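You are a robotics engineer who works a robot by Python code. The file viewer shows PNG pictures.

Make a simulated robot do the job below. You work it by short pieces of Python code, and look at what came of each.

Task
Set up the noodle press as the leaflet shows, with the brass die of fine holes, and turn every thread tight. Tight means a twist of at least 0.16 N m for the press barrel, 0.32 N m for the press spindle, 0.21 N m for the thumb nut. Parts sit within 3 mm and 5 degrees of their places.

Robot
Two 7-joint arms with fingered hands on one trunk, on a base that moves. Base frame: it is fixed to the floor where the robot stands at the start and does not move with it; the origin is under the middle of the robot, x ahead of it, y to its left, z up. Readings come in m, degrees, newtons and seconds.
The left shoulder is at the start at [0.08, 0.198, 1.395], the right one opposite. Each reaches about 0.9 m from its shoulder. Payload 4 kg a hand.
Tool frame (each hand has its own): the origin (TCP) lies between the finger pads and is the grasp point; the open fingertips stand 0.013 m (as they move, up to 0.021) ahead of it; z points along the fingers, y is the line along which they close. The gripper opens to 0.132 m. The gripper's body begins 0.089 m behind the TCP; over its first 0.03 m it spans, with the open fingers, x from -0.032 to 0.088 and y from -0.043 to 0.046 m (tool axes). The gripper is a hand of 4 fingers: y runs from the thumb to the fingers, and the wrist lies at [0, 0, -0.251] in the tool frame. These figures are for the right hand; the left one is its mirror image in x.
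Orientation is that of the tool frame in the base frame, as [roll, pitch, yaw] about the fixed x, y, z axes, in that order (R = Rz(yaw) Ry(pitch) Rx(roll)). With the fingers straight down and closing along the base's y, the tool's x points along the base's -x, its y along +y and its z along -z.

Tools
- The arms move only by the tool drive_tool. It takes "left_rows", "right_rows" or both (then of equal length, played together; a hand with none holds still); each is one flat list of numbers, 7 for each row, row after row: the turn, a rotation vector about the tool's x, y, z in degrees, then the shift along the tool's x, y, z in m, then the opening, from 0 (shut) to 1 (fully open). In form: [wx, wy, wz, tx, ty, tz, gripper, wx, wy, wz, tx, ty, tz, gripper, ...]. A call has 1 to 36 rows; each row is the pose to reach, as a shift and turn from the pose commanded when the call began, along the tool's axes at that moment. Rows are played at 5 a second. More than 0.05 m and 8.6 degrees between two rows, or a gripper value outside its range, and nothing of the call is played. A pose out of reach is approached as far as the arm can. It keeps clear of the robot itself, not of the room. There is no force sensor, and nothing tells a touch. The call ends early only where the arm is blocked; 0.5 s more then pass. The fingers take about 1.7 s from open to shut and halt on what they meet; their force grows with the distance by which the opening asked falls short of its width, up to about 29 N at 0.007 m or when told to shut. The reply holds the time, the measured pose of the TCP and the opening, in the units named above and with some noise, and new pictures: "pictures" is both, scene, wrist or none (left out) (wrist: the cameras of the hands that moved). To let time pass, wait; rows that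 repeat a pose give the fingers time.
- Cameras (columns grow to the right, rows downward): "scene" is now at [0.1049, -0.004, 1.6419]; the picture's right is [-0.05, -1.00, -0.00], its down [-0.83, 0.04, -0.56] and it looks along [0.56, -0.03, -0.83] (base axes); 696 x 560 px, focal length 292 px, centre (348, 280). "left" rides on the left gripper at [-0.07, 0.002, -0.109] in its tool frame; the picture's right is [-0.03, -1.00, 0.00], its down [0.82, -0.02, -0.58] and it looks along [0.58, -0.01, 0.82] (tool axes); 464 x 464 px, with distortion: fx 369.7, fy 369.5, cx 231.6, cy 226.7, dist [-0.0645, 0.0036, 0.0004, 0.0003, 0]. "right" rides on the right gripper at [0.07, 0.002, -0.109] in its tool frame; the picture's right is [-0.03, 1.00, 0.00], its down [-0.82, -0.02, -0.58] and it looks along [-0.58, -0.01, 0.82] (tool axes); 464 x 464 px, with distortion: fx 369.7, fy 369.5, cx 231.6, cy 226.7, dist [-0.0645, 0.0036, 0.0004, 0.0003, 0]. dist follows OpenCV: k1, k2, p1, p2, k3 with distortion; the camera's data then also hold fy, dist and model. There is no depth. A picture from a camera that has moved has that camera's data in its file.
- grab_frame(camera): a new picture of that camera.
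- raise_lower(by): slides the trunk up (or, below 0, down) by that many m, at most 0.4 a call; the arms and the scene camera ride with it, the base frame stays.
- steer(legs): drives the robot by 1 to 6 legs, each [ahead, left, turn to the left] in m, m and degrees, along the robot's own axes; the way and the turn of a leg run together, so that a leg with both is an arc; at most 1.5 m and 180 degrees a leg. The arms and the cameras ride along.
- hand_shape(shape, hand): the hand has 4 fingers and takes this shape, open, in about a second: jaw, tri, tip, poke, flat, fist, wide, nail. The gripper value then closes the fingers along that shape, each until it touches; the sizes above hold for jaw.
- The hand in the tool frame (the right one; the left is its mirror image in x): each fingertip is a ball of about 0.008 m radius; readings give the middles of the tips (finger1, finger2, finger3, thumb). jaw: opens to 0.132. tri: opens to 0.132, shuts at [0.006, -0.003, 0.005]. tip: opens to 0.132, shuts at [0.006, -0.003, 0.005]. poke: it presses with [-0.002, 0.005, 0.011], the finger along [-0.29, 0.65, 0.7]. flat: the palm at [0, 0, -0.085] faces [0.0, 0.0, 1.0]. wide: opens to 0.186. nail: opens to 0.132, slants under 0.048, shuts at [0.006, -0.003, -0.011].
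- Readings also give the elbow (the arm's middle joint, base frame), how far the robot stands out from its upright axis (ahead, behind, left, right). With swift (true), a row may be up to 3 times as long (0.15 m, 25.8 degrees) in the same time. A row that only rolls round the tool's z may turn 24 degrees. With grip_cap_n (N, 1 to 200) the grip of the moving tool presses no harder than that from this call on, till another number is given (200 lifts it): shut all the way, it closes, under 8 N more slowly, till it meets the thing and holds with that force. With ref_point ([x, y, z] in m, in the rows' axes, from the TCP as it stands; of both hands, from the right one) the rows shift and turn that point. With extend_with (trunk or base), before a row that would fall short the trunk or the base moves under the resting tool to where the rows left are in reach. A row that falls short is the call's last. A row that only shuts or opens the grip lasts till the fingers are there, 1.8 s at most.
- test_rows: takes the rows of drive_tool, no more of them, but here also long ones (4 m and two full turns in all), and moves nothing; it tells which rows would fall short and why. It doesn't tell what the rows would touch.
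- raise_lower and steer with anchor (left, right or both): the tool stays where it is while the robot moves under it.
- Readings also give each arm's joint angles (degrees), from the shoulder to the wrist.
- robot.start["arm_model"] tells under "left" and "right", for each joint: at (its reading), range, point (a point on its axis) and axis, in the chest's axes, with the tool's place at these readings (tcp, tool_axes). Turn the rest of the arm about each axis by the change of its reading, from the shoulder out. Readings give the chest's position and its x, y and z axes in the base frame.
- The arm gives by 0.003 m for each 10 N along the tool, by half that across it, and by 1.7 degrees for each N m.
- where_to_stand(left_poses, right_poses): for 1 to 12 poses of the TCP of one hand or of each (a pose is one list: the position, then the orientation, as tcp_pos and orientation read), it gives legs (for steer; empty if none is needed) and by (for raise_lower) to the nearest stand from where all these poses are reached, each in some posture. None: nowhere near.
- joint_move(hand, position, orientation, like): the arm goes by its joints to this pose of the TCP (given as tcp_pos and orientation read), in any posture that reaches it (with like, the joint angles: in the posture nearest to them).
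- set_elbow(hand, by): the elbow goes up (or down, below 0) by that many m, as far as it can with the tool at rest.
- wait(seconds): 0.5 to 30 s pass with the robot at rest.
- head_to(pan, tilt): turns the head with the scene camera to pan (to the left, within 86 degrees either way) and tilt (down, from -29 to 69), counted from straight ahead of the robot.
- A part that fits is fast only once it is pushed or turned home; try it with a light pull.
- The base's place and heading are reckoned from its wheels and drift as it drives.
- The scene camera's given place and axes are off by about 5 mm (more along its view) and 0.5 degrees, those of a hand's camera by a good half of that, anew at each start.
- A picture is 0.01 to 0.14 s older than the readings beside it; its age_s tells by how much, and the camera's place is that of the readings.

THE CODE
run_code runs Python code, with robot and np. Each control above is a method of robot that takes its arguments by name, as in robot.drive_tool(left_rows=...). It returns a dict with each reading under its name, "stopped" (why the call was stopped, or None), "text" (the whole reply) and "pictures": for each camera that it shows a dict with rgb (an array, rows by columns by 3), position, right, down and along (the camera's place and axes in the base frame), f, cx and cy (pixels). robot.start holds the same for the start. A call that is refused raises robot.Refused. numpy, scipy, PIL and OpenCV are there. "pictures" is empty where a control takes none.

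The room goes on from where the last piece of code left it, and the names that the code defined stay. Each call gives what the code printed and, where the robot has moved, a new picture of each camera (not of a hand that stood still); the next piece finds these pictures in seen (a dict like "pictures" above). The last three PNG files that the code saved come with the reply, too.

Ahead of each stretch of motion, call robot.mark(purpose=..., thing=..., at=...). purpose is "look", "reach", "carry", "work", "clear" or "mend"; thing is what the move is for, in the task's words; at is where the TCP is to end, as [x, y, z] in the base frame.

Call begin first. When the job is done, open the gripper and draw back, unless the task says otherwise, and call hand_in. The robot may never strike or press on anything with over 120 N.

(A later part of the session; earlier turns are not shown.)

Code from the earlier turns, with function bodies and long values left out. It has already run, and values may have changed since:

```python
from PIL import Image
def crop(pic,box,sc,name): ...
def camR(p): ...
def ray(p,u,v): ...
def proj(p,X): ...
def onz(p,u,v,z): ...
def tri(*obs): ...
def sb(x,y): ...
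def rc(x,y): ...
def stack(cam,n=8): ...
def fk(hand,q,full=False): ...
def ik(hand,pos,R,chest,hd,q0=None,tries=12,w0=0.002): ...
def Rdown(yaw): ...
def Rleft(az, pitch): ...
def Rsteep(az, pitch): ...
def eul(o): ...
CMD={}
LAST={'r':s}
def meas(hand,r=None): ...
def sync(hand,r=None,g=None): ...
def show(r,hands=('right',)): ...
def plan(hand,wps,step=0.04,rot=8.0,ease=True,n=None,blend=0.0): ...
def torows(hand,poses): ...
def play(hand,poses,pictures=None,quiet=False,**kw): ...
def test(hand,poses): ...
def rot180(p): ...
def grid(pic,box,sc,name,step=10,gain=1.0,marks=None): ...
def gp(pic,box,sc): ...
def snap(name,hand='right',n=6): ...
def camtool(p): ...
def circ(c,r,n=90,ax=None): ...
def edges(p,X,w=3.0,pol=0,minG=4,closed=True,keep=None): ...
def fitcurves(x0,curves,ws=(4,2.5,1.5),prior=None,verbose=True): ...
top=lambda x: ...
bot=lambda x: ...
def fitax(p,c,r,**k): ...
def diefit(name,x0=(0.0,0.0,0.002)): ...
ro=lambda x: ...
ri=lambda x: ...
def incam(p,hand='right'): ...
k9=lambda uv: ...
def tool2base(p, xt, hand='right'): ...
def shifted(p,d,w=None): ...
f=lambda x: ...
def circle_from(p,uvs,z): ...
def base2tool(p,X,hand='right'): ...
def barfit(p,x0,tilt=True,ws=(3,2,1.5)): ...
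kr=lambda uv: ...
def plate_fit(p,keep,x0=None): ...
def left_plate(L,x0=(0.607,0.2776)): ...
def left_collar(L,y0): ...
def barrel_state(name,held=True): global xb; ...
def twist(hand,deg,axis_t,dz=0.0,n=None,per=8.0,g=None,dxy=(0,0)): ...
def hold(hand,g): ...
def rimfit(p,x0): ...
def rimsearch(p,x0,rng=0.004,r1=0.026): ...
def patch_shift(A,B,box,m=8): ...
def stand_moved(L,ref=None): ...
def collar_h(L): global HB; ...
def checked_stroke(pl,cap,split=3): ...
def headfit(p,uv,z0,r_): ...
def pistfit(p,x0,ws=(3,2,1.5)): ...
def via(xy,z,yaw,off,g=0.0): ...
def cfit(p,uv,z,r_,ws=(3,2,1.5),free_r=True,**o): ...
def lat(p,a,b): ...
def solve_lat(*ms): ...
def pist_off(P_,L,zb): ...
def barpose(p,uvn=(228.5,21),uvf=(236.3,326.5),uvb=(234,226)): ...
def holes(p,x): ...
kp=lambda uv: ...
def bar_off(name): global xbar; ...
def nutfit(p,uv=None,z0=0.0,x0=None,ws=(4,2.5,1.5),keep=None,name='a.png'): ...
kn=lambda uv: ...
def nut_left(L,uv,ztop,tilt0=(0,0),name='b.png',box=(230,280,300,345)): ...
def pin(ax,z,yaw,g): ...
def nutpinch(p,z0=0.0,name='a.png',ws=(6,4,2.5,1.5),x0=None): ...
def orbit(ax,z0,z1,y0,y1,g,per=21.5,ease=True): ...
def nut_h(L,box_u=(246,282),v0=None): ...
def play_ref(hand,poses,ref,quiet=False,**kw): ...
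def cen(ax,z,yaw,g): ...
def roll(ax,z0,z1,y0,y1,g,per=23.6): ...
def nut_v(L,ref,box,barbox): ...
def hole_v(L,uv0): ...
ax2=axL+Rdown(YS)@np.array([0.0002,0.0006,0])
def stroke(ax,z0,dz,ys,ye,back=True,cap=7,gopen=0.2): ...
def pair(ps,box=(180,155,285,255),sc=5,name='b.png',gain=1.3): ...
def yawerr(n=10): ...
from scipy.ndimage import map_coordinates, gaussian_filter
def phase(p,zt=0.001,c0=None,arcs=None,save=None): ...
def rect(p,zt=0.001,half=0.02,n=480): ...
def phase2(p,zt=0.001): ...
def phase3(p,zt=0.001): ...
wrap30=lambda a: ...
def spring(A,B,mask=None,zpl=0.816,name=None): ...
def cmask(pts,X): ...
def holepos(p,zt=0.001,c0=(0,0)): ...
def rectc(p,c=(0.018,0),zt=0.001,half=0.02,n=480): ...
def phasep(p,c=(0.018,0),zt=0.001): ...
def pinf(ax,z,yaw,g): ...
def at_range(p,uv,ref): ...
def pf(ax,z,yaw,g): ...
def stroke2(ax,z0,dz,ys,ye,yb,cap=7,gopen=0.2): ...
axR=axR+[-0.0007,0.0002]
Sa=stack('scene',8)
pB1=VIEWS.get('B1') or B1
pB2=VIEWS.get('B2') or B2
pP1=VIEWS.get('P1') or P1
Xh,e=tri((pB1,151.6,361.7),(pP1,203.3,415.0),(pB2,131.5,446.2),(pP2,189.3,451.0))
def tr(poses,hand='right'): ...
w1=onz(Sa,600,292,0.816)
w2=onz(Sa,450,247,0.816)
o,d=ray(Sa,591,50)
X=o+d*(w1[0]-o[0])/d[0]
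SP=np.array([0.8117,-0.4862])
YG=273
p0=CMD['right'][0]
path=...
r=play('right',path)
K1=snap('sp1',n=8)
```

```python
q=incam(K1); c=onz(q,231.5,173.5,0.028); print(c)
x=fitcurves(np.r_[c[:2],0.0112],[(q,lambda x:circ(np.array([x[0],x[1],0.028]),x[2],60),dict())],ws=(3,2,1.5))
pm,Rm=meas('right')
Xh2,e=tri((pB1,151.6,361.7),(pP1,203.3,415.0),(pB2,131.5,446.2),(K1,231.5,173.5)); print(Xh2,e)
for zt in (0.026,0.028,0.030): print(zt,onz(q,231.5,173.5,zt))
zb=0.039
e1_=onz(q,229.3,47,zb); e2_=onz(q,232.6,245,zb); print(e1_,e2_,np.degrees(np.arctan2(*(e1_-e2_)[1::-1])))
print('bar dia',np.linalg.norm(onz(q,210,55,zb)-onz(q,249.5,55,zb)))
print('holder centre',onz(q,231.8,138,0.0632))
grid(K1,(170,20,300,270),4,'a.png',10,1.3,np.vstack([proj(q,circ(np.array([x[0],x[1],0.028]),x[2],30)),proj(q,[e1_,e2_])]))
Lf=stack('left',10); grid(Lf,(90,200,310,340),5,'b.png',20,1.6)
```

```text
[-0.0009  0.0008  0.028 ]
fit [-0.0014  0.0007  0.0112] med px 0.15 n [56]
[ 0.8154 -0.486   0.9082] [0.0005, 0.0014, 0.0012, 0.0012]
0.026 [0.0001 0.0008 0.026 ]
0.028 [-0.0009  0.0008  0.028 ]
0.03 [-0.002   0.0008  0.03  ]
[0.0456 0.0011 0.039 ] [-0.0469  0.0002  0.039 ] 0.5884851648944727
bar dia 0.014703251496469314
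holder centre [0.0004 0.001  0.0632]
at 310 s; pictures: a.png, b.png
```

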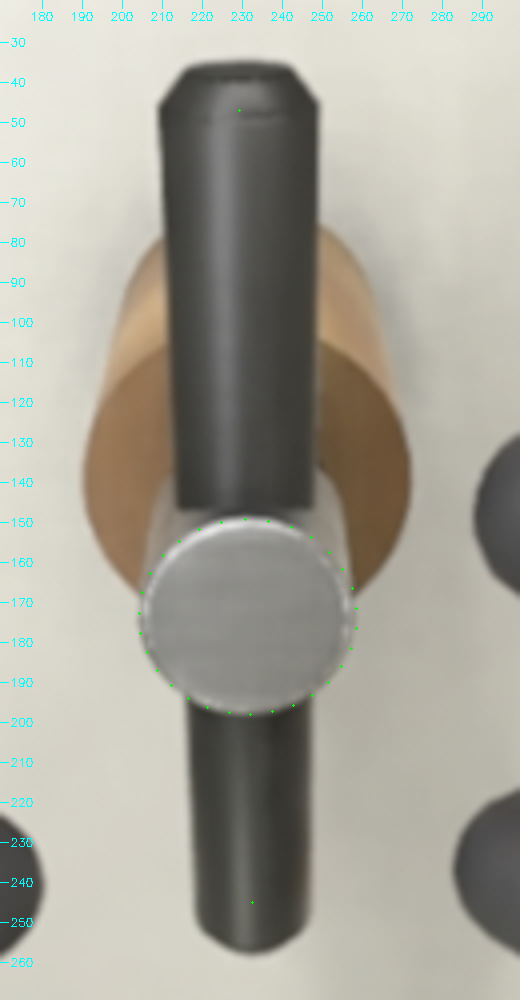

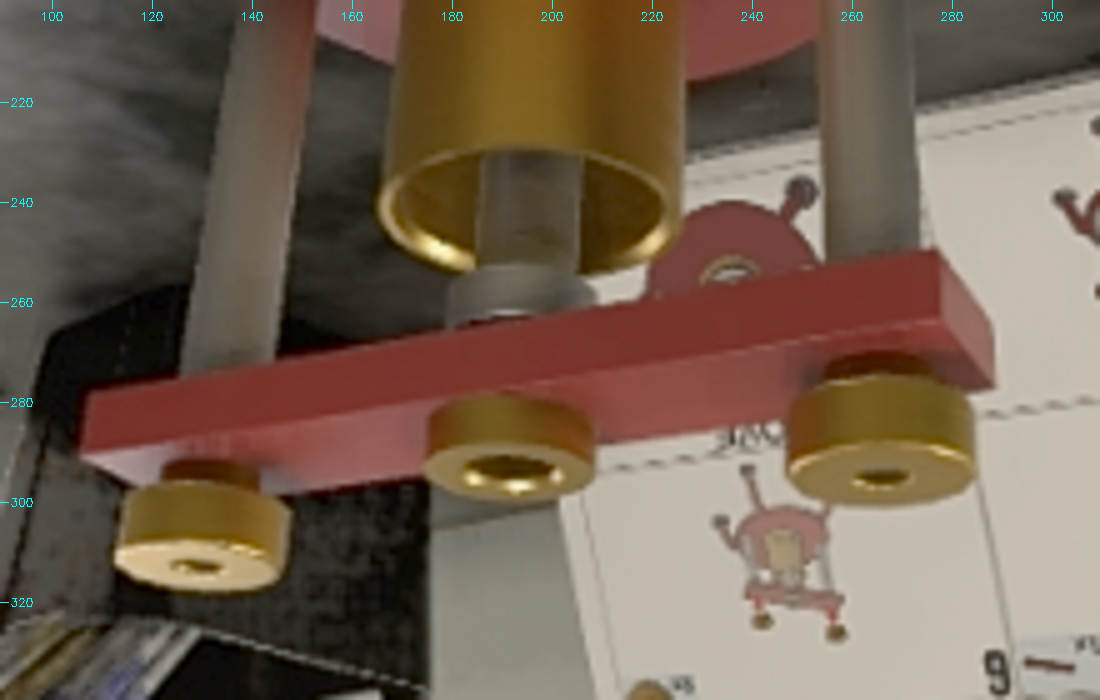

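```python
p0,R0,_=CMD['right']; RG=Rdown(272.5); pG=p0+R0@np.array([-0.001,0.0005,0.0345])
r=play('right',plan('right',[(pG,RG,0.2)],step=0.014))
K2=snap('sp2',n=8); q=incam(K2); tp=np.array(r['right_fingertips'])
c=onz(q,231,220,-0.0065); 
x=fitcurves(np.r_[0,0,0.0112],[(q,lambda x:circ(np.array([x[0],x[1],-0.0065]),x[2],60),dict())],ws=(6,3,2,1.5))
grid(K2,(120,20,340,330),3.2,'a.png',10,1.3,np.vstack([proj(q,circ(np.array([x[0],x[1],-0.0065]),x[2],30)),proj(q,tp)])); print(tp.round(4).tolist())
```

```text
t 310.9 stopped None
  right [0.8118, -0.4865, 0.9055] [179.9, -0.2, -87.6] w 0.0257 q [58.4, 49.5, 12.5, 15.7, 152.1, 92.8, -66.6]
  err mm [ 1.6517 -1.2725  0.    ] deg [-0.2   0.09 -0.1 ]
fit [ 0.0027 -0.0018  0.011 ] med px 0.18 n [59]
[[0.0179, 0.0211, 0.0046], [-0.0182, 0.0211, 0.0049], [-0.0183, -0.0213, 0.0045], [0.0176, -0.0206, 0.005]]
at 311 s; pictures: scene, right, a.png
```

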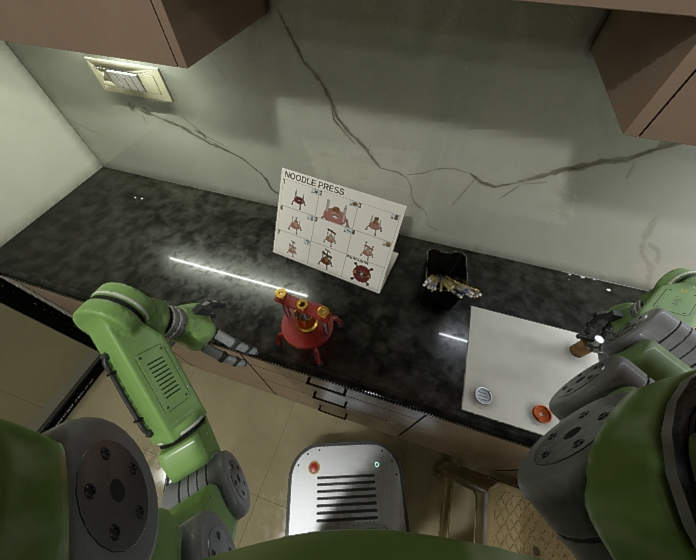

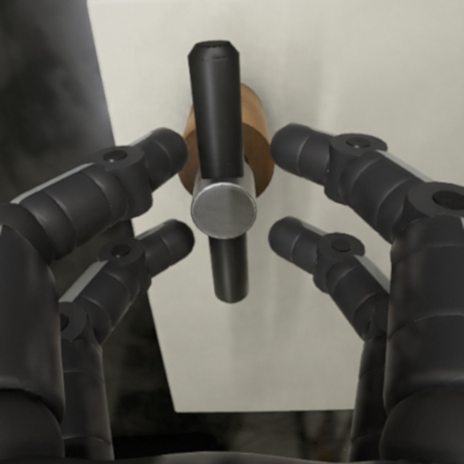

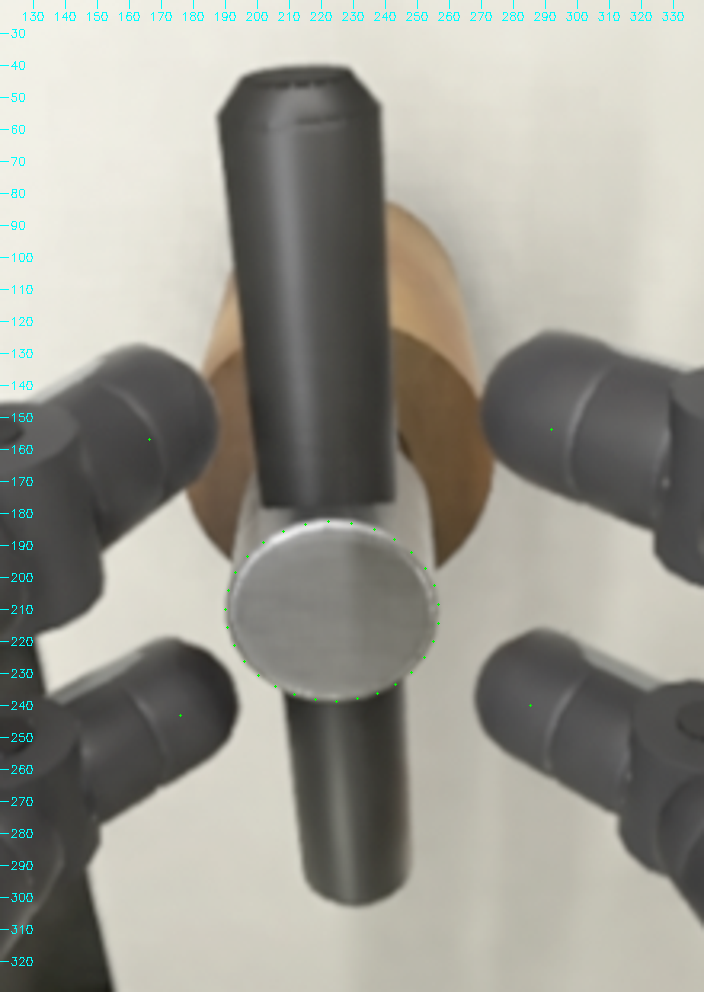

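```python
for zt in (-0.0065,-0.0045):
    zb=zt+0.011
    a=onz(q,213.7,56,zb); b=onz(q,231.3,288,zb); h=onz(q,223.5,211,zt); w=onz(q,225.7,160,zt+0.0352)
    print(zt,'hub',h.round(4),'bar',a.round(4),b.round(4),np.degrees(np.arctan2(*(a-b)[1::-1])).round(2),'dia',np.linalg.norm(onz(q,188,56,zb)-onz(q,239.3,55,zb)).round(4),'holder',w.round(4))
print(LAST['r']['text'])
```

```text
-0.0065 hub [ 0.003  -0.0017 -0.0065] bar [ 0.0487 -0.0031  0.0045] [-0.0431 -0.0004  0.0045] -1.68 dia 0.0147 holder [ 0.0048 -0.0014  0.0287]
-0.0045 hub [ 0.0017 -0.0018 -0.0045] bar [ 0.0484 -0.0032  0.0065] [-0.0451 -0.0004  0.0065] -1.68 dia 0.0149 holder [ 0.0039 -0.0015  0.0307]
time_s: 310.9
left_tcp_pos: [0.4655, 0.392, 1.0309]
left_orientation: [-179.8, -25.1, -30.1]
left_gripper_width: 0.1318
left_shape: jaw
left_fingertips: [[-0.0185, 0.0737, 0.0051], [0.0184, 0.0746, 0.0055], [0.0179, -0.0742, 0.005], [-0.0185, -0.074, 0.0047]]
left_joint angles: [29.1, -24.2, 40.1, 110.0, 133.2, 165.0, -50.9]
left_elbow: [0.2013, 0.2392, 1.1069]
right_tcp_pos: [0.8118, -0.4865, 0.9055]
right_orientation: [179.9, -0.2, -87.6]
right_gripper_width: 0.0257
right_shape: tri
right_fingertips: [[0.0179, 0.0211, 0.0046], [-0.0182, 0.0211, 0.0049], [-0.0183, -0.0213, 0.0045], [0.0176, -0.0206, 0.005]]
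right_joint angles: [58.4, 49.5, 12.5, 15.7, 152.1, 92.8, -66.6]
right_elbow: [0.5782, -0.3135, 1.2556]
right joints allow a turn about the tool's z of: [240.0, -100.0]
trunk travel left (down, up): [-0.825, 0.015]
robot x, y, heading: [0.1954, 0.0149, 21.7]
stands out: [0.476, 0.275, 0.386, 0.788]
chest position: [0.1966, 0.014, 1.4129]
chest axes: [[0.9276, 0.3736, -0.0015], [-0.3736, 0.9276, 0.0013], [0.0019, -0.0006, 1.0]]
head pan, tilt: [-2.6, 55.8]
at 311 s; pictures: none, as the robot has not moved
```

```python
p0,R0,_=CMD['right']; RG=Rdown(274.2); pG=p0+R0@np.array([0.002,-0.0016,0.0013])
robot.mark(purpose='reach',thing='press spindle',at=[float(v) for v in pG])
r=play('right',[(pG,RG,0.17),(pG,RG,0.0),(pG,RG,0.0)],grip_cap_n=20)
K3=snap('sp3',n=6); q=incam(K3); tp=np.array(r['right_fingertips']); print(tp.round(4).tolist())
x=fitcurves(np.r_[0,0,0.0112],[(q,lambda x:circ(np.array([x[0],x[1],-0.0065]),x[2],60),dict())],ws=(6,3,2,1.5))
grid(K3,(120,20,340,330),3.2,'a.png',10,1.3,np.vstack([proj(q,circ(np.array([x[0],x[1],-0.0065]),x[2],30)),proj(q,tp)]))
```

```text
t 313.3 stopped None
  right [0.8142, -0.4882, 0.9048] [179.7, -0.2, -86.0] w 0.0121 q [58.3, 52.1, 9.6, 15.0, 152.5, 91.5, -67.6]
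  err mm [ 2.3659 -1.0442  0.6   ] deg [-0.22  0.28 -0.2 ]
[[0.017, 0.0128, 0.0045], [-0.0178, 0.0121, 0.0039], [-0.0183, -0.012, 0.004], [0.0175, -0.0109, 0.0042]]
fit [-0.0017  0.0007  0.0113] med px 0.28 n [59]
at 313 s; pictures: scene, right, a.png
```

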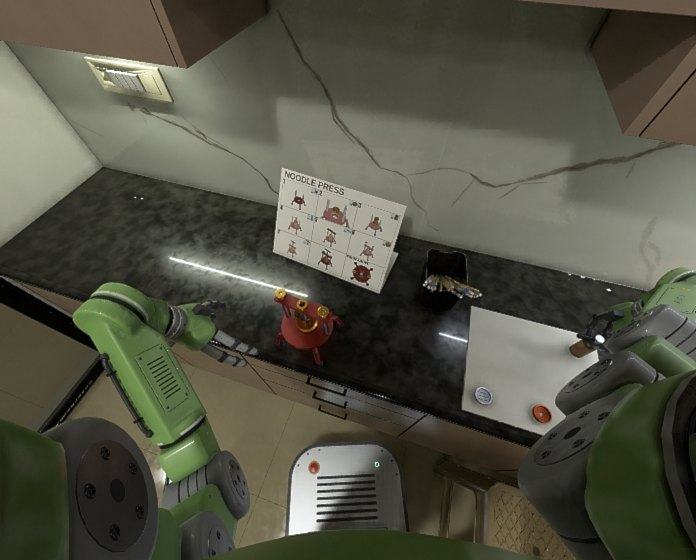

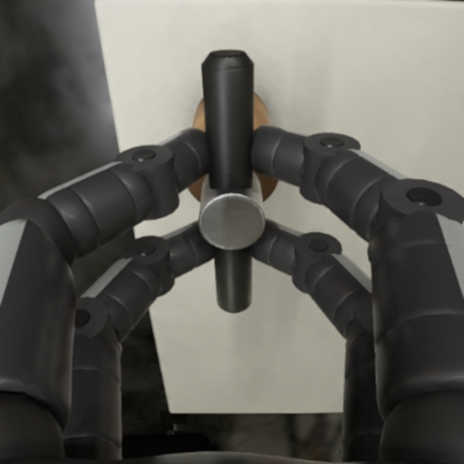

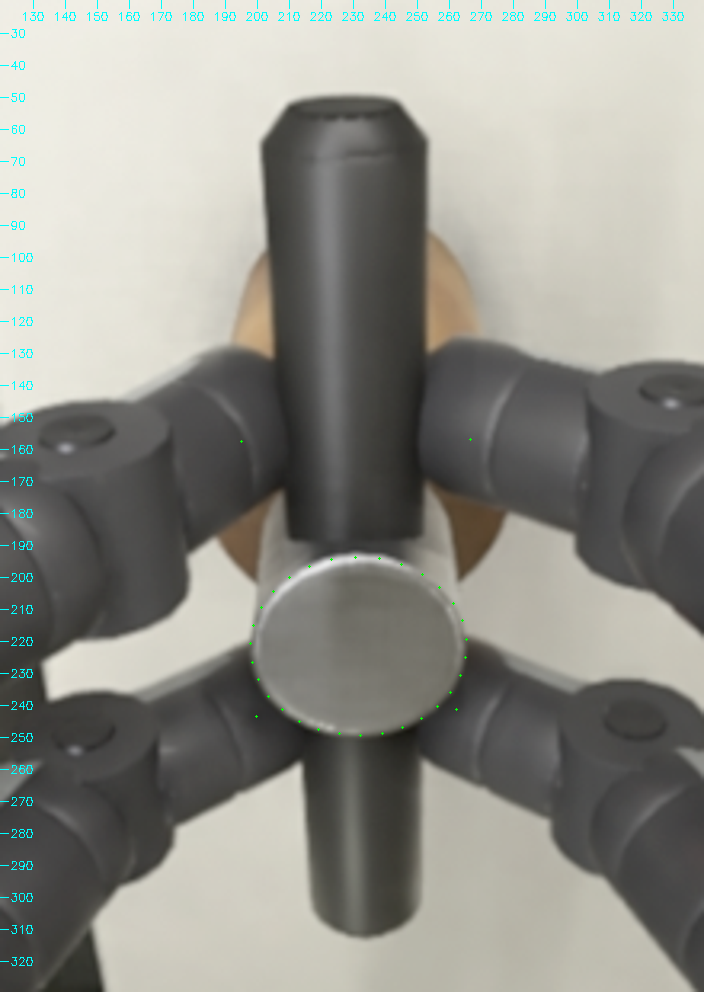

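```python
p0,R0,_=CMD['right']; pLift0=p0.copy()
robot.mark(purpose='carry',thing='press spindle',at=[0.604,0.282,1.085])
r=play('right',[(p0+[0,0,z],R0,0.0) for z in (0.003,0.009,0.017,0.026,0.034)])
K4=snap('sp4',n=6); q=incam(K4); tp=np.array(r['right_fingertips']); print(tp.round(4).tolist())
x=fitcurves(np.r_[-0.0017,0.0007,0.0112],[(q,lambda x:circ(np.array([x[0],x[1],-0.0065]),x[2],60),dict())],ws=(4,3,2,1.5))
ims=[]
for p,dz in ((K3,0),(K4,0.034)):
    qq=incam(p); grid(p,(160,40,300,260),4,'a.png',10,1.3,np.vstack([proj(qq,circ(np.array([0,0.0007,0.0287+dz]),0.0192,40)),proj(qq,circ(np.array([0,0.0007,0.086+dz]),0.0192,40))])); ims.append(np.array(Image.open('a.png')))
Image.fromarray(np.hstack(ims)).save('a.png')
Sb=stack('scene',6); grid(Sb,(555,290,645,370),10,'b.png',10,1.3)
```

```text
t 314.8 stopped None
  right [0.8127, -0.4868, 0.9375] [179.7, -0.2, -86.0] w 0.0121 q [58.3, 43.7, 24.0, 15.8, 148.7, 100.4, -71.4]
  err mm [ 0.8659  0.3558 -0.7   ] deg [-0.22  0.28 -0.2 ]
[[0.017, 0.0128, 0.0045], [-0.0178, 0.0121, 0.0039], [-0.0183, -0.012, 0.004], [0.0175, -0.0109, 0.0042]]
fit [-0.0017  0.0007  0.0114] med px 0.21 n [58]
at 315 s; pictures: scene, right, a.png, b.png
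```

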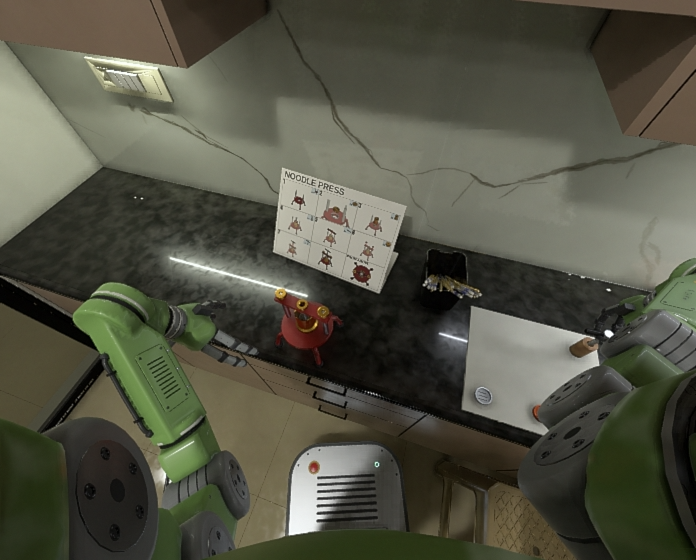

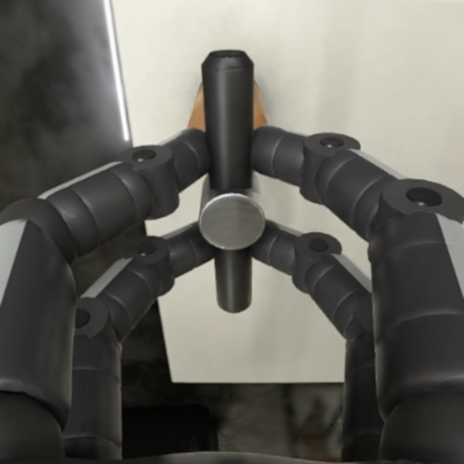

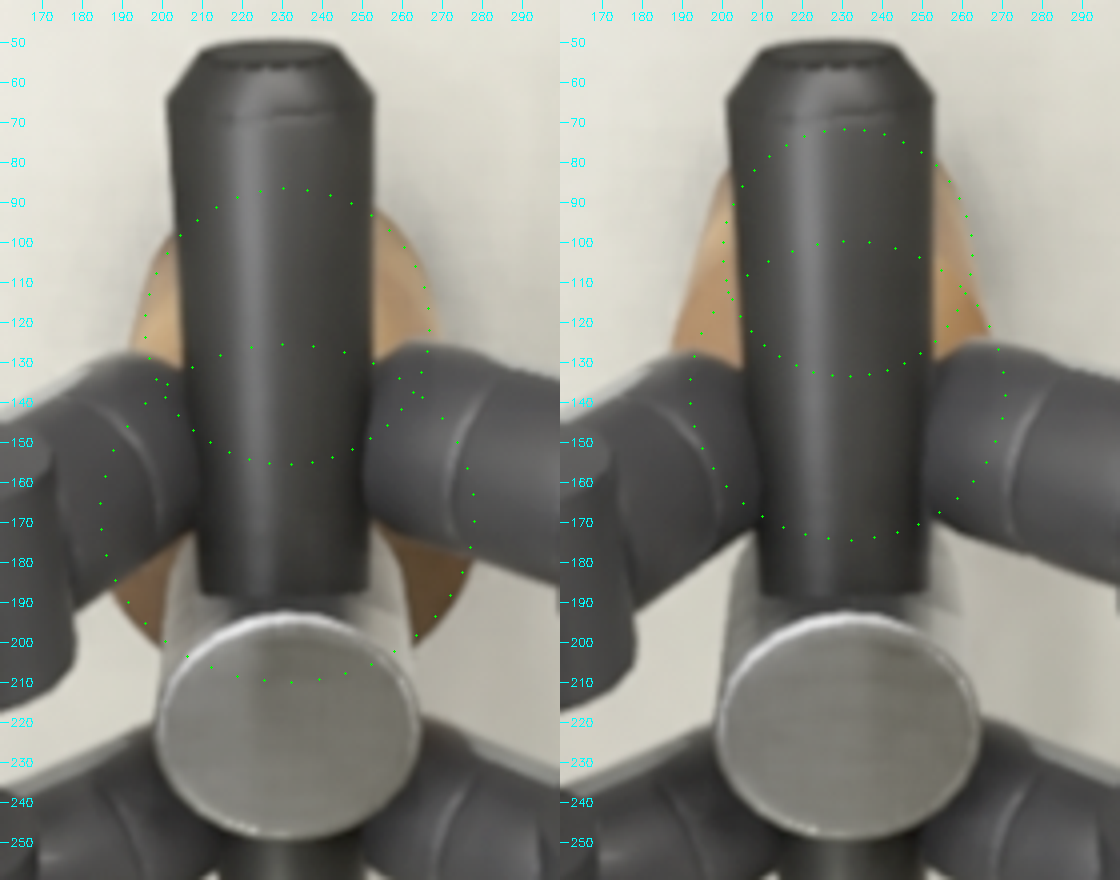

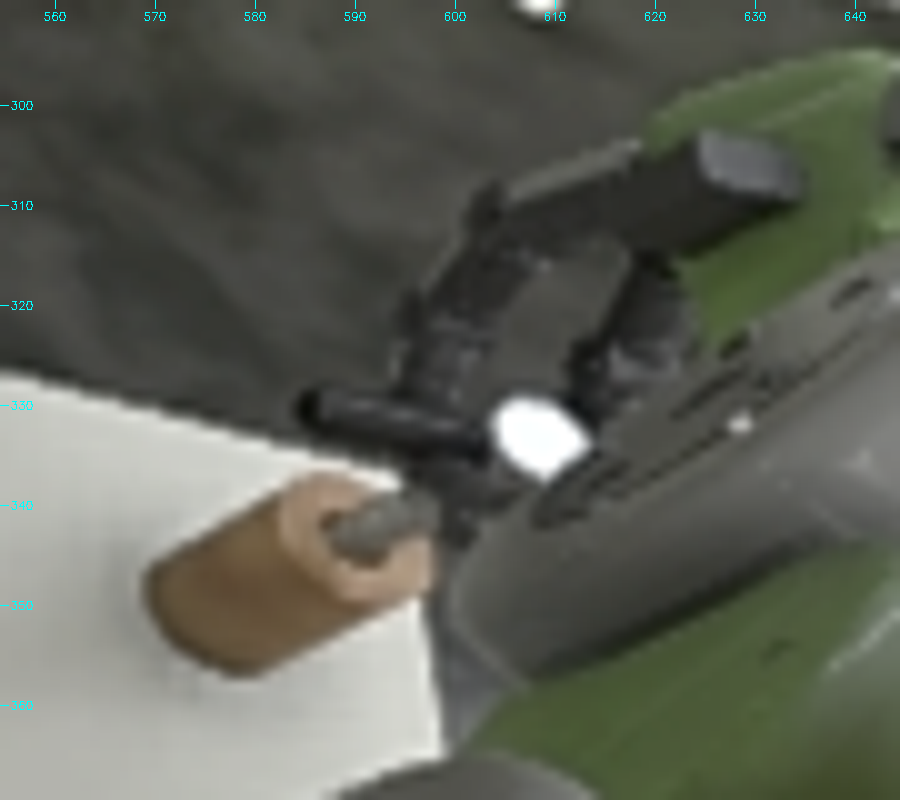

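```python
p0,R0,_=CMD['right']; dy=R0@np.array([0,-0.001,0])
axB=(ax2[:2]+axR[:2])/2+[-0.0008,0]; print('bush guess',axB)
up=[(p0+dy*0.6+[0,0,0.008],R0,0.0),(p0+dy+[0,0,0.02],R0,0.0),(p0+dy+[0,0,0.034],R0,0.0),(p0+dy+[0,0,0.046],R0,0.0)]
save=list(CMD['right']); CMD['right']=list(up[-1])
path=plan('right',[((0.785,-0.43,1.0),Rdown(277),0.0),((0.70,-0.25,1.01),Rdown(288),0.0),((0.672,-0.06,1.025),Rdown(300),0.0),((0.678,0.11,1.065),Rdown(312),0.0),((0.655,0.225,1.103),Rdown(322),0.0),((axB[0],axB[1],1.105),Rdown(330),0.0)],step=0.036)
CMD['right']=save; path=up+path
t_=tr(path); print(len(path),t_)
if 'every row is in reach' in t_ and len(path)<=36:
    r=play('right',path)
    K5=snap('sp5',n=8); L5=stack('left',10)
    Image.fromarray(K5['rgb']).resize((928,928),Image.BICUBIC).save('b.png')
    grid(L5,(110,255,270,455),5,'a.png',10,1.6)
```

```text
bush guess [0.6012 0.2829]
29 every row is in reach
right fingertips at the last pose, as now bent (base frame): [[0.61, 0.262, 1.1], [0.58, 0.281, 1.1], [0.592, 0.302, 1.1], [0.622, 0.283, 1.1]]
time_s: 318.8
left_tcp_pos: [0.4644, 0.3922, 1.031]
left_orientation: [-179.8, -25.1, -30.1]
left_gripper_width: 0.1318
left_shape: jaw
left_fingertips: [[-0.0185, 0.0737, 0.0051], [0.0184, 0.0746, 0.0055], [0.0179, -0.0742, 0.005], [-0.0185, -0.074, 0.0047]]
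left_joint angles: [29.0, -25.5, 42.6, 108.6, 133.9, 164.2, -50.2]
left_elbow: [0.2007, 0.2392, 1.1112]
right_tcp_pos: [0.6702, -0.1005, 1.0249]
right_orientation: [179.8, -0.3, -62.6]
right_gripper_width: 0.012
right_shape: tri
right_fingertips: [[0.0172, 0.0125, 0.0046], [-0.0178, 0.0121, 0.0039], [-0.0183, -0.012, 0.004], [0.0175, -0.0109, 0.0042]]
right_joint angles: [15.0, -42.8, 89.2, 65.2, 121.7, 145.3, -78.7]
right_elbow: [0.3741, -0.1357, 1.1946]
right joints allow a turn about the tool's z of: [260.0, 0.0]
trunk travel left (down, up): [-0.821, 0.019]
robot x, y, heading: [0.1954, 0.0148, 21.7]
stands out: [0.476, 0.275, 0.387, 0.379]
chest position: [0.1956, 0.0144, 1.4112]
chest axes: [[0.9276, 0.3736, -0.0011], [-0.3736, 0.9276, 0.0003], [0.0011, 0.0001, 1.0]]
head pan, tilt: [-2.6, 55.8]
stopped in row 18 (right hand): the arm was blocked; the commanded pose is now the measured one
t 318.8 stopped stopped in row 18 (right hand): the arm was blocked; the commanded pose is now the measured one
  right [0.6702, -0.1005, 1.0249] [179.8, -0.3, -62.6] w 0.012 q [15.0, -42.8, 89.2, 65.2, 121.7, 145.3, -78.7]
  err mm [  69.0487 -383.3772  -80.1   ] deg [ -0.36  -0.06 -32.6 ]
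at 319 s; pictures: scene, right, b.png, a.png
```

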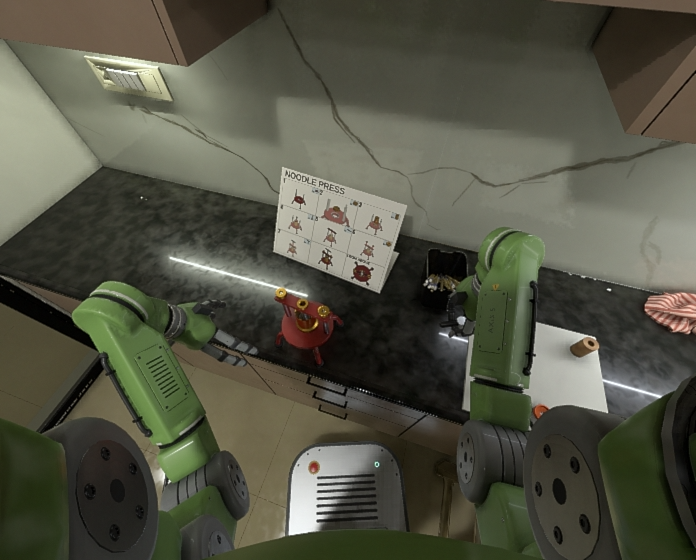

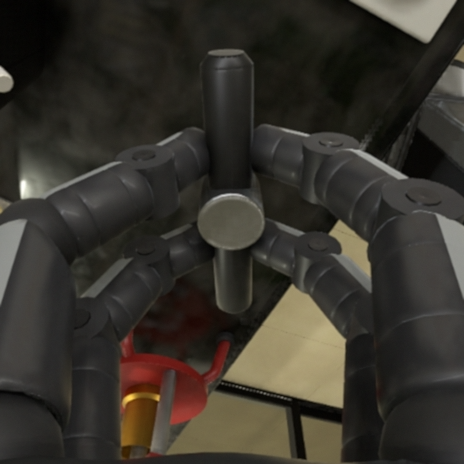

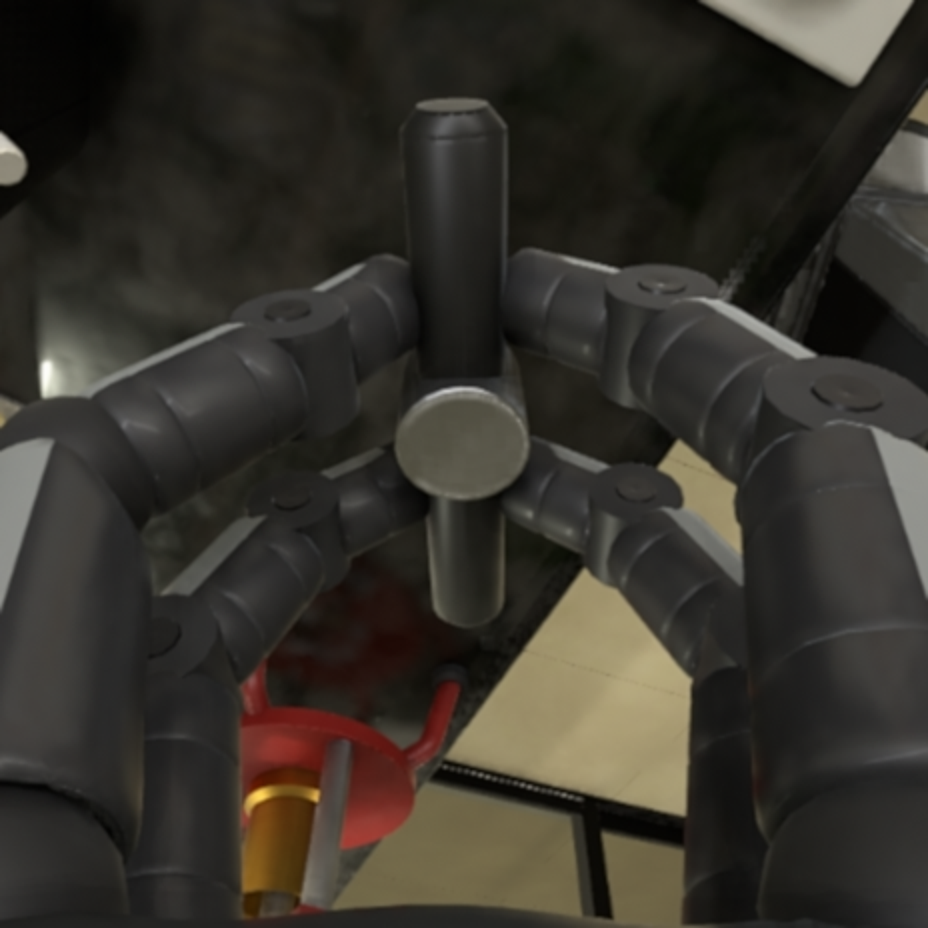

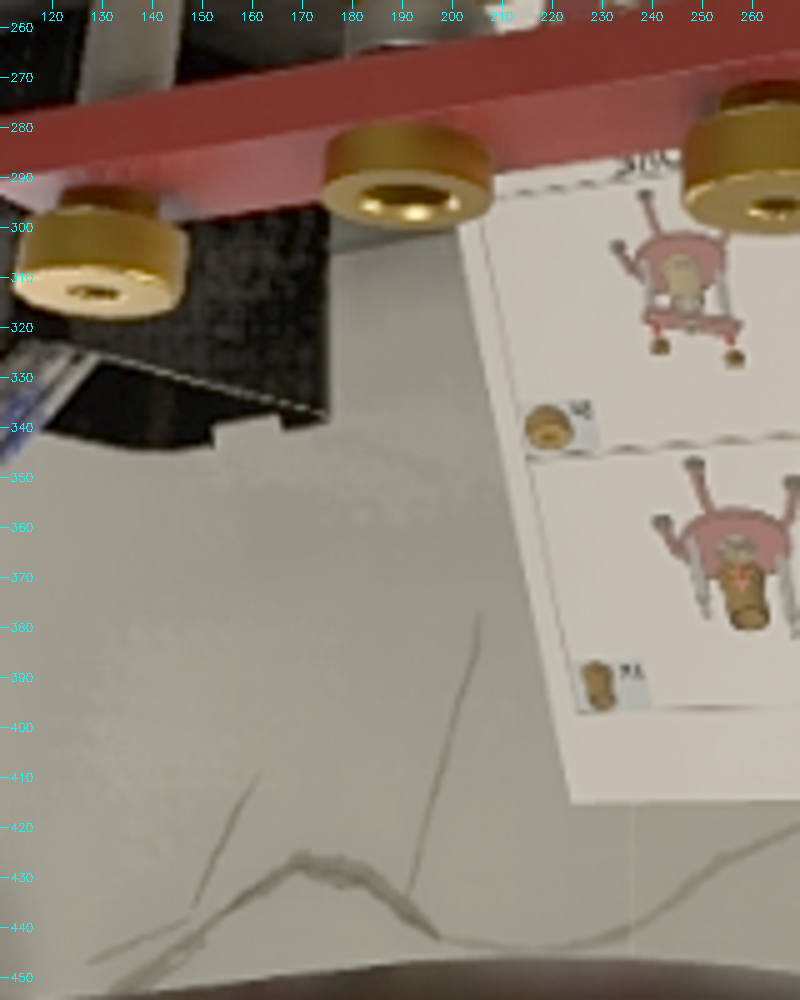

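```python
sync('right',r,g=0.0); CMD['right'][2]=0.0; print(CMD['right'])
Sb=stack('scene',6)
ims=[]
for p in (Sa,Sb):
    grid(p,(410,235,490,320),7,'a.png',10,1.5); ims.append(np.array(Image.open('a.png')))
Image.fromarray(np.hstack(ims)).save('a.png')
ims=[]
for p in (Lf,L5):
    grid(p,(40,250,190,380),4,'b.png',10,1.8); ims.append(np.array(Image.open('b.png')))
Image.fromarray(np.hstack(ims)).save('b.png')
chest=np.array([0.1956,0.0144,1.4112]); qn=np.array(r['right_joint angles'])
T,A_,pts,axs=fk('right',qn,True); print('joint points in chest frame\n',pts.round(3))
for wp in [((0.70,-0.06,1.04),290),((0.705,0.02,1.05),285),((0.70,0.11,1.07),290),((0.66,0.225,1.103),312),((0.601,0.283,1.105),328)]:
    e,qn=ik('right',wp[0],Rdown(wp[1]),chest,21.7,q0=qn,tries=1); print(wp,e,qn,fk('right',qn,True)[2][2:4].round(3).tolist())
path=plan('right',[((0.697,-0.07,1.04),Rdown(292),0.0),((0.705,0.02,1.052),Rdown(285),0.0),((0.70,0.11,1.07),Rdown(290),0.0),((0.66,0.225,1.103),Rdown(312),0.0),((axB[0],axB[1],1.105),Rdown(328),0.0)],step=0.03)
print(len(path),tr(path))
```

```text
[array([ 0.6702, -0.1005,  1.0249]), array([[ 0.4602, -0.8878, -0.0007],
       [-0.8878, -0.4602, -0.0063],
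       [ 0.0052,  0.0035, -1.    ]]), 0.0]
joint points in chest frame
 [[ 0.078 -0.197  0.1  ]
 [ 0.079 -0.197  0.   ]
 [-0.032 -0.168 -0.123]
 [ 0.11  -0.205 -0.213]
 [ 0.211 -0.232 -0.21 ]
 [ 0.397 -0.282 -0.133]
 [ 0.397 -0.283 -0.203]]
((0.7, -0.06, 1.04), 290) 0.0 [  9. -31.  87.  57. 118. 150. -69.] [[-0.007, -0.184, -0.144], [0.151, -0.208, -0.208]]
((0.705, 0.02, 1.05), 285) 0.0 [ -2. -21.  82.  54. 115. 154. -56.] [[0.019, -0.199, -0.157], [0.183, -0.193, -0.206]]
((0.7, 0.11, 1.07), 290) 0.0 [-13.  -8.  78.  46. 113. 156. -52.] [[0.056, -0.202, -0.166], [0.222, -0.164, -0.189]]
((0.66, 0.225, 1.103), 312) 0.0 [-27.   7.  74.  34. 114. 155. -60.] [[0.097, -0.188, -0.166], [0.25, -0.11, -0.157]]
((0.601, 0.283, 1.105), 328) 0.0 [-37.  11.  72.  32. 116. 153. -64.] [[0.104, -0.178, -0.164], [0.241, -0.075, -0.149]]
17 every row is in reach
right fingertips at the last pose, as now bent (base frame): [[0.609, 0.263, 1.1], [0.578, 0.282, 1.1], [0.591, 0.303, 1.1], [0.621, 0.283, 1.1]]
at 319 s; pictures: scene, a.png, b.png
```

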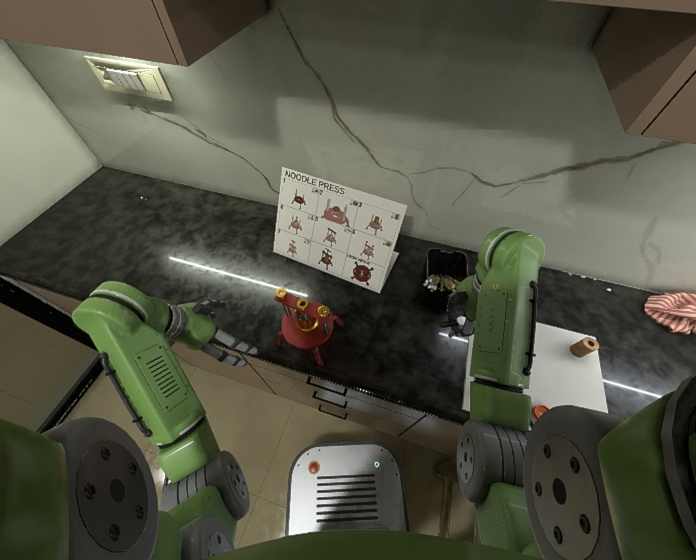

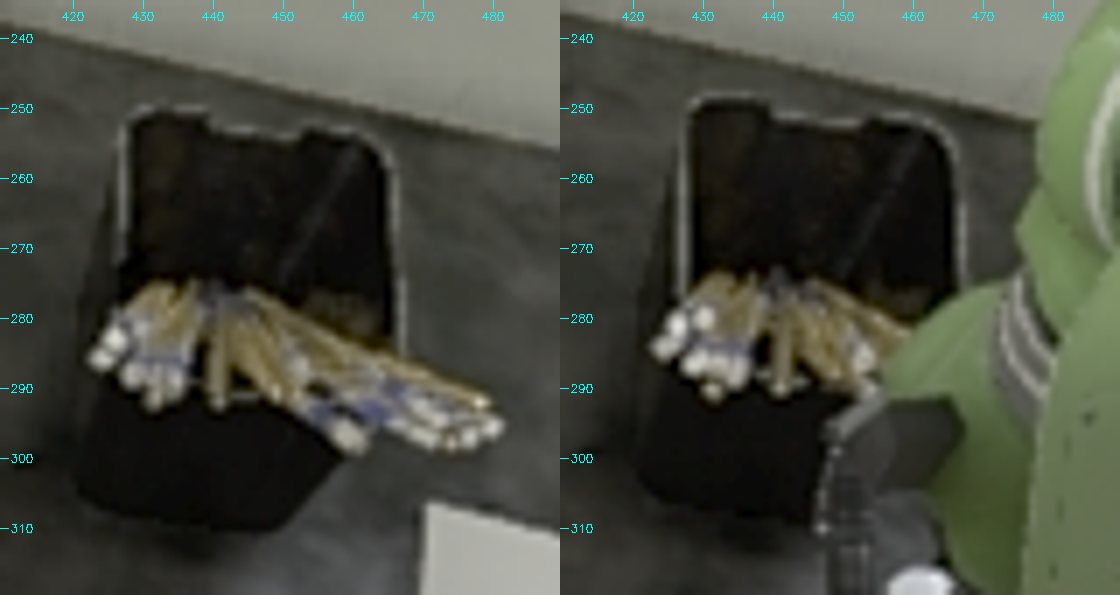

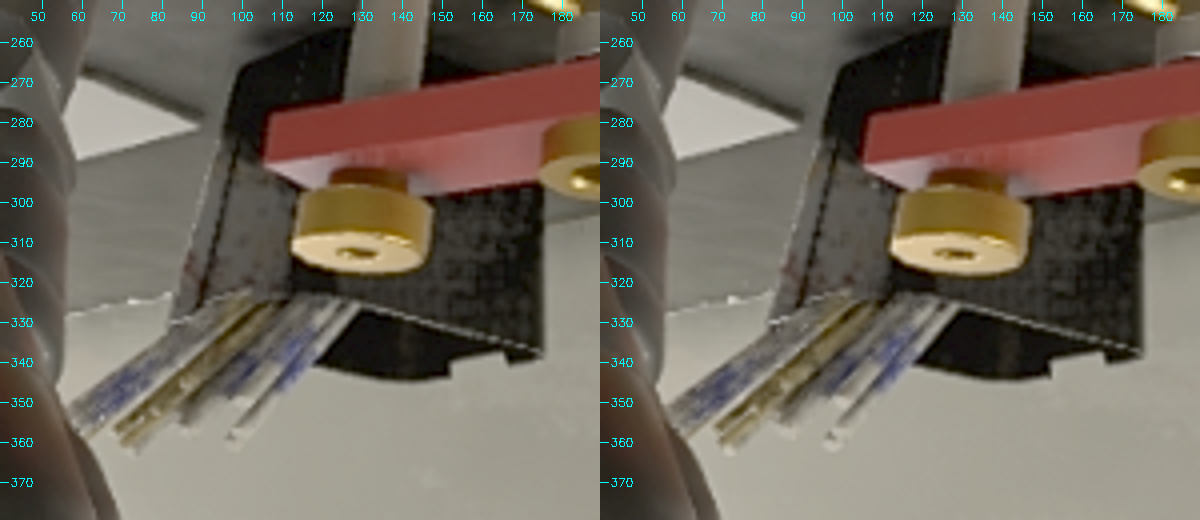

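```python
robot.mark(purpose='carry',thing='press spindle',at=[float(axB[0]),float(axB[1]),1.085])
r=play('right',path)
K5=snap('sp5',n=8); L5=stack('left',10)
grid(K5,(120,20,340,330),3,'b.png',10,1.3)
grid(L5,(110,255,270,455),5,'a.png',10,1.6)
```

```text
t 323.3 stopped None
  right [0.6004, 0.2834, 1.1053] [-179.8, 0.1, -32.0] w 0.012 q [-36.5, 9.0, 75.2, 29.5, 118.5, 149.8, -61.3]
  err mm [-0.7513  0.5228  0.3   ] deg [ 0.22 -0.02 -0.  ]
at 323 s; pictures: scene, right, b.png, a.png
```

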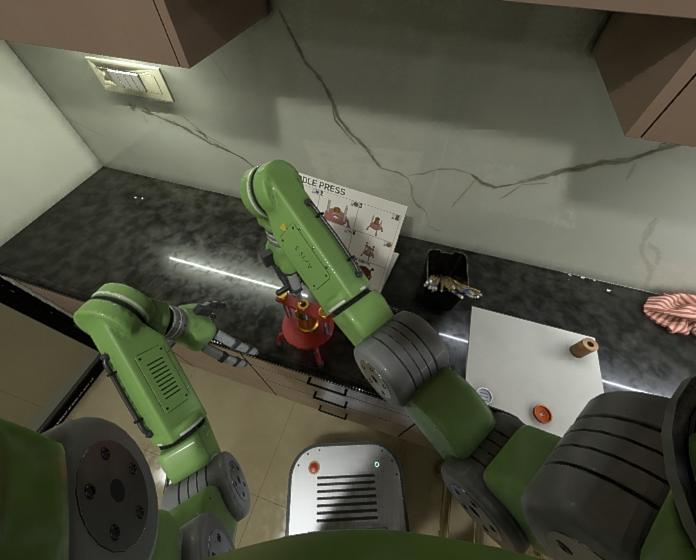

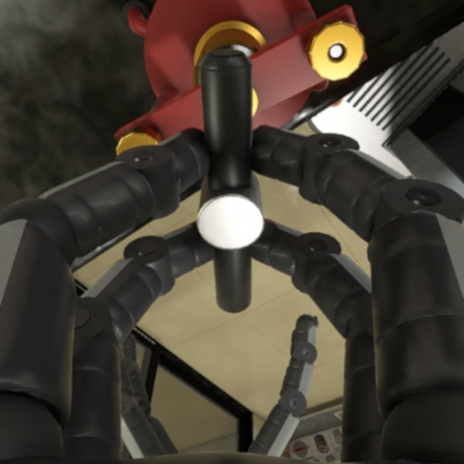

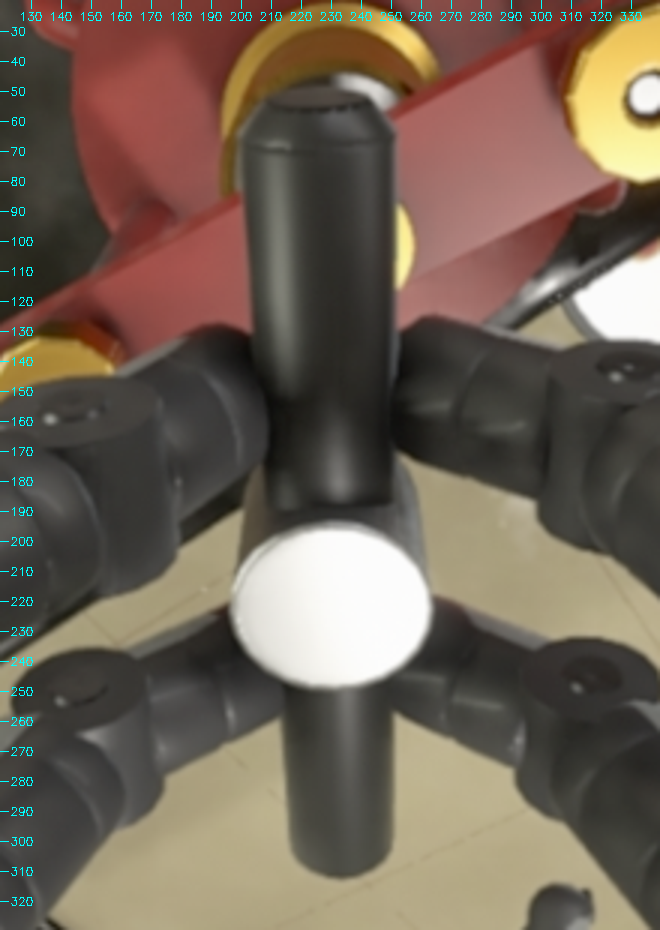

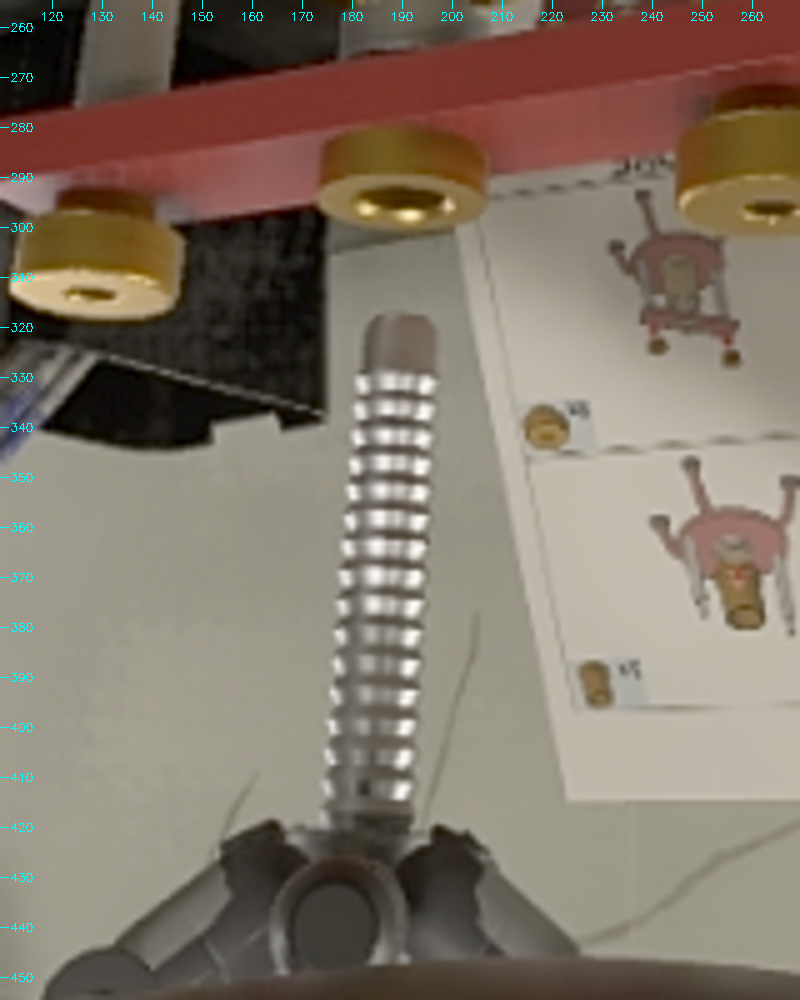

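```python
def rod_line(L,v0,v1,u0,slope=-0.065,hw=13):
    a=L['rgb'].astype(float); out=[]
    for v in range(int(v0),int(v1)):
        uc=u0+slope*(v-v0); us=np.arange(uc-hw,uc+hw+.01,0.1)
        row=np.stack([map_coordinates(a[...,k],[np.full_like(us,v),us],order=1) for k in range(3)],1)
        bl=row[:15].mean(0); br=row[-15:].mean(0)
        dl=np.abs(row-bl).sum(1); dr=np.abs(row-br).sum(1)
        il=np.argmax(dl>28); ir=len(us)-1-np.argmax(dr[::-1]>28)
        out.append((v,(us[il]+us[ir])/2,us[ir]-us[il]))
    o=np.array(out); k=np.polyfit(o[:,0],o[:,1],1)
    for _ in range(3):
        e=np.abs(o[:,1]-np.polyval(k,o[:,0])); g=e<max(0.3,np.percentile(e,70)); k=np.polyfit(o[g,0],o[g,1],1)
    return k,np.median(o[:,2])
k,w=rod_line(L5,320,412,189.5); print(k,w,np.polyval(k,[319,412]))
bref=np.array([0.6025,0.2815,1.001])
cb=at_range(L5,(190.3,294.7),bref)
xb=fitcurves([0,0],[(L5,lambda x:circ(cb+[0.57*x[0],0.82*x[0],x[1]],0.0139,80),dict(keep=lambda uv:uv[:,1]>uv[:,1].mean()-1.5))],ws=(2.5,1.5,1.2)); cb=cb+[0.57*xb[0],0.82*xb[0],xb[1]]; print('bush',cb,proj(L5,cb))
v=cb[:2]-L5['position'][:2]; v/=np.linalg.norm(v); nL=np.array([-v[1],v[0]]); print(v,nL)
tip=at_range(L5,(np.polyval(k,318.5),318.5),cb); top=at_range(L5,(np.polyval(k,412),412),cb)
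print('tip',tip,'lat',nL@(tip-cb)[:2]*1000,'top',top,'lat',nL@(top-cb)[:2]*1000,'lean deg',np.degrees(nL@(top-tip)[:2]/(top-tip)[2]))
# check the camera's vertical on the posts
for a_,b_ in (((260,165),(263.6,248)),((146.5,193),(135.5,272))):
    ref=np.array([0.6086,0.3435,1]) if a_[0]>200 else np.array([0.5968,0.2195,1]); A_=at_range(L5,a_,ref); B_=at_range(L5,b_,ref); vv=ref[:2]-L5['position'][:2]; vv/=np.linalg.norm(vv); print('post lean',np.degrees(np.array([-vv[1],vv[0]])@(B_-A_)[:2]/(B_-A_)[2]))
print('pitch',(at_range(L5,(185,400),cb)-at_range(L5,(189,331),cb))[2]/12,'pilot',(at_range(L5,(189,329.5),cb)-tip)[2])
q=incam(K5); pm,Rm=meas('right'); zt=pm[2]-1.0086
nR=onz(q,335.3,51,zt); print('nut R in tool',nR,pm+Rm@nR)
x=fitcurves(nR[:2],[(q,lambda x:circ(np.array([x[0],x[1],zt+0.0003]),0.0139,72),dict())],ws=(3,2,1.5))
grid(L5,(165,275,215,345),12,'a.png',5,1.5,np.vstack([proj(L5,circ(cb,0.0139,40)),[(np.polyval(k,v_),v_) for v_ in range(290,345,3)]]))
grid(K5,(100,10,380,180),4,'b.png',10,1.2,proj(q,circ(np.r_[x,zt],0.0139,30)))
```

```text
[ -0.0689 211.6041] 17.599999999999 [189.6265 183.2192]
fit [-0.0003  0.0003] med px 0.18 n [39]
bush [0.6021 0.281  1.0024] [189.9678 295.0381]
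[ 0.8147 -0.5798] [0.5798 0.8147]
tip [0.6026 0.2817 1.0213] lat 0.901253594325738 top [0.6023 0.2812 1.0876] lat 0.2568011955963446 lean deg -0.5570287615688094
post lean 0.17881983679989374
post lean 0.2945779752127272
pitch 0.00406654473166973 pilot 0.008543135351590792
nut R in tool [0.0336 0.0553 0.0967] [0.5996 0.219  1.0083]
fit [0.0329 0.0565] med px 0.47 n [58]
at 323 s; pictures: a.png, b.png
```

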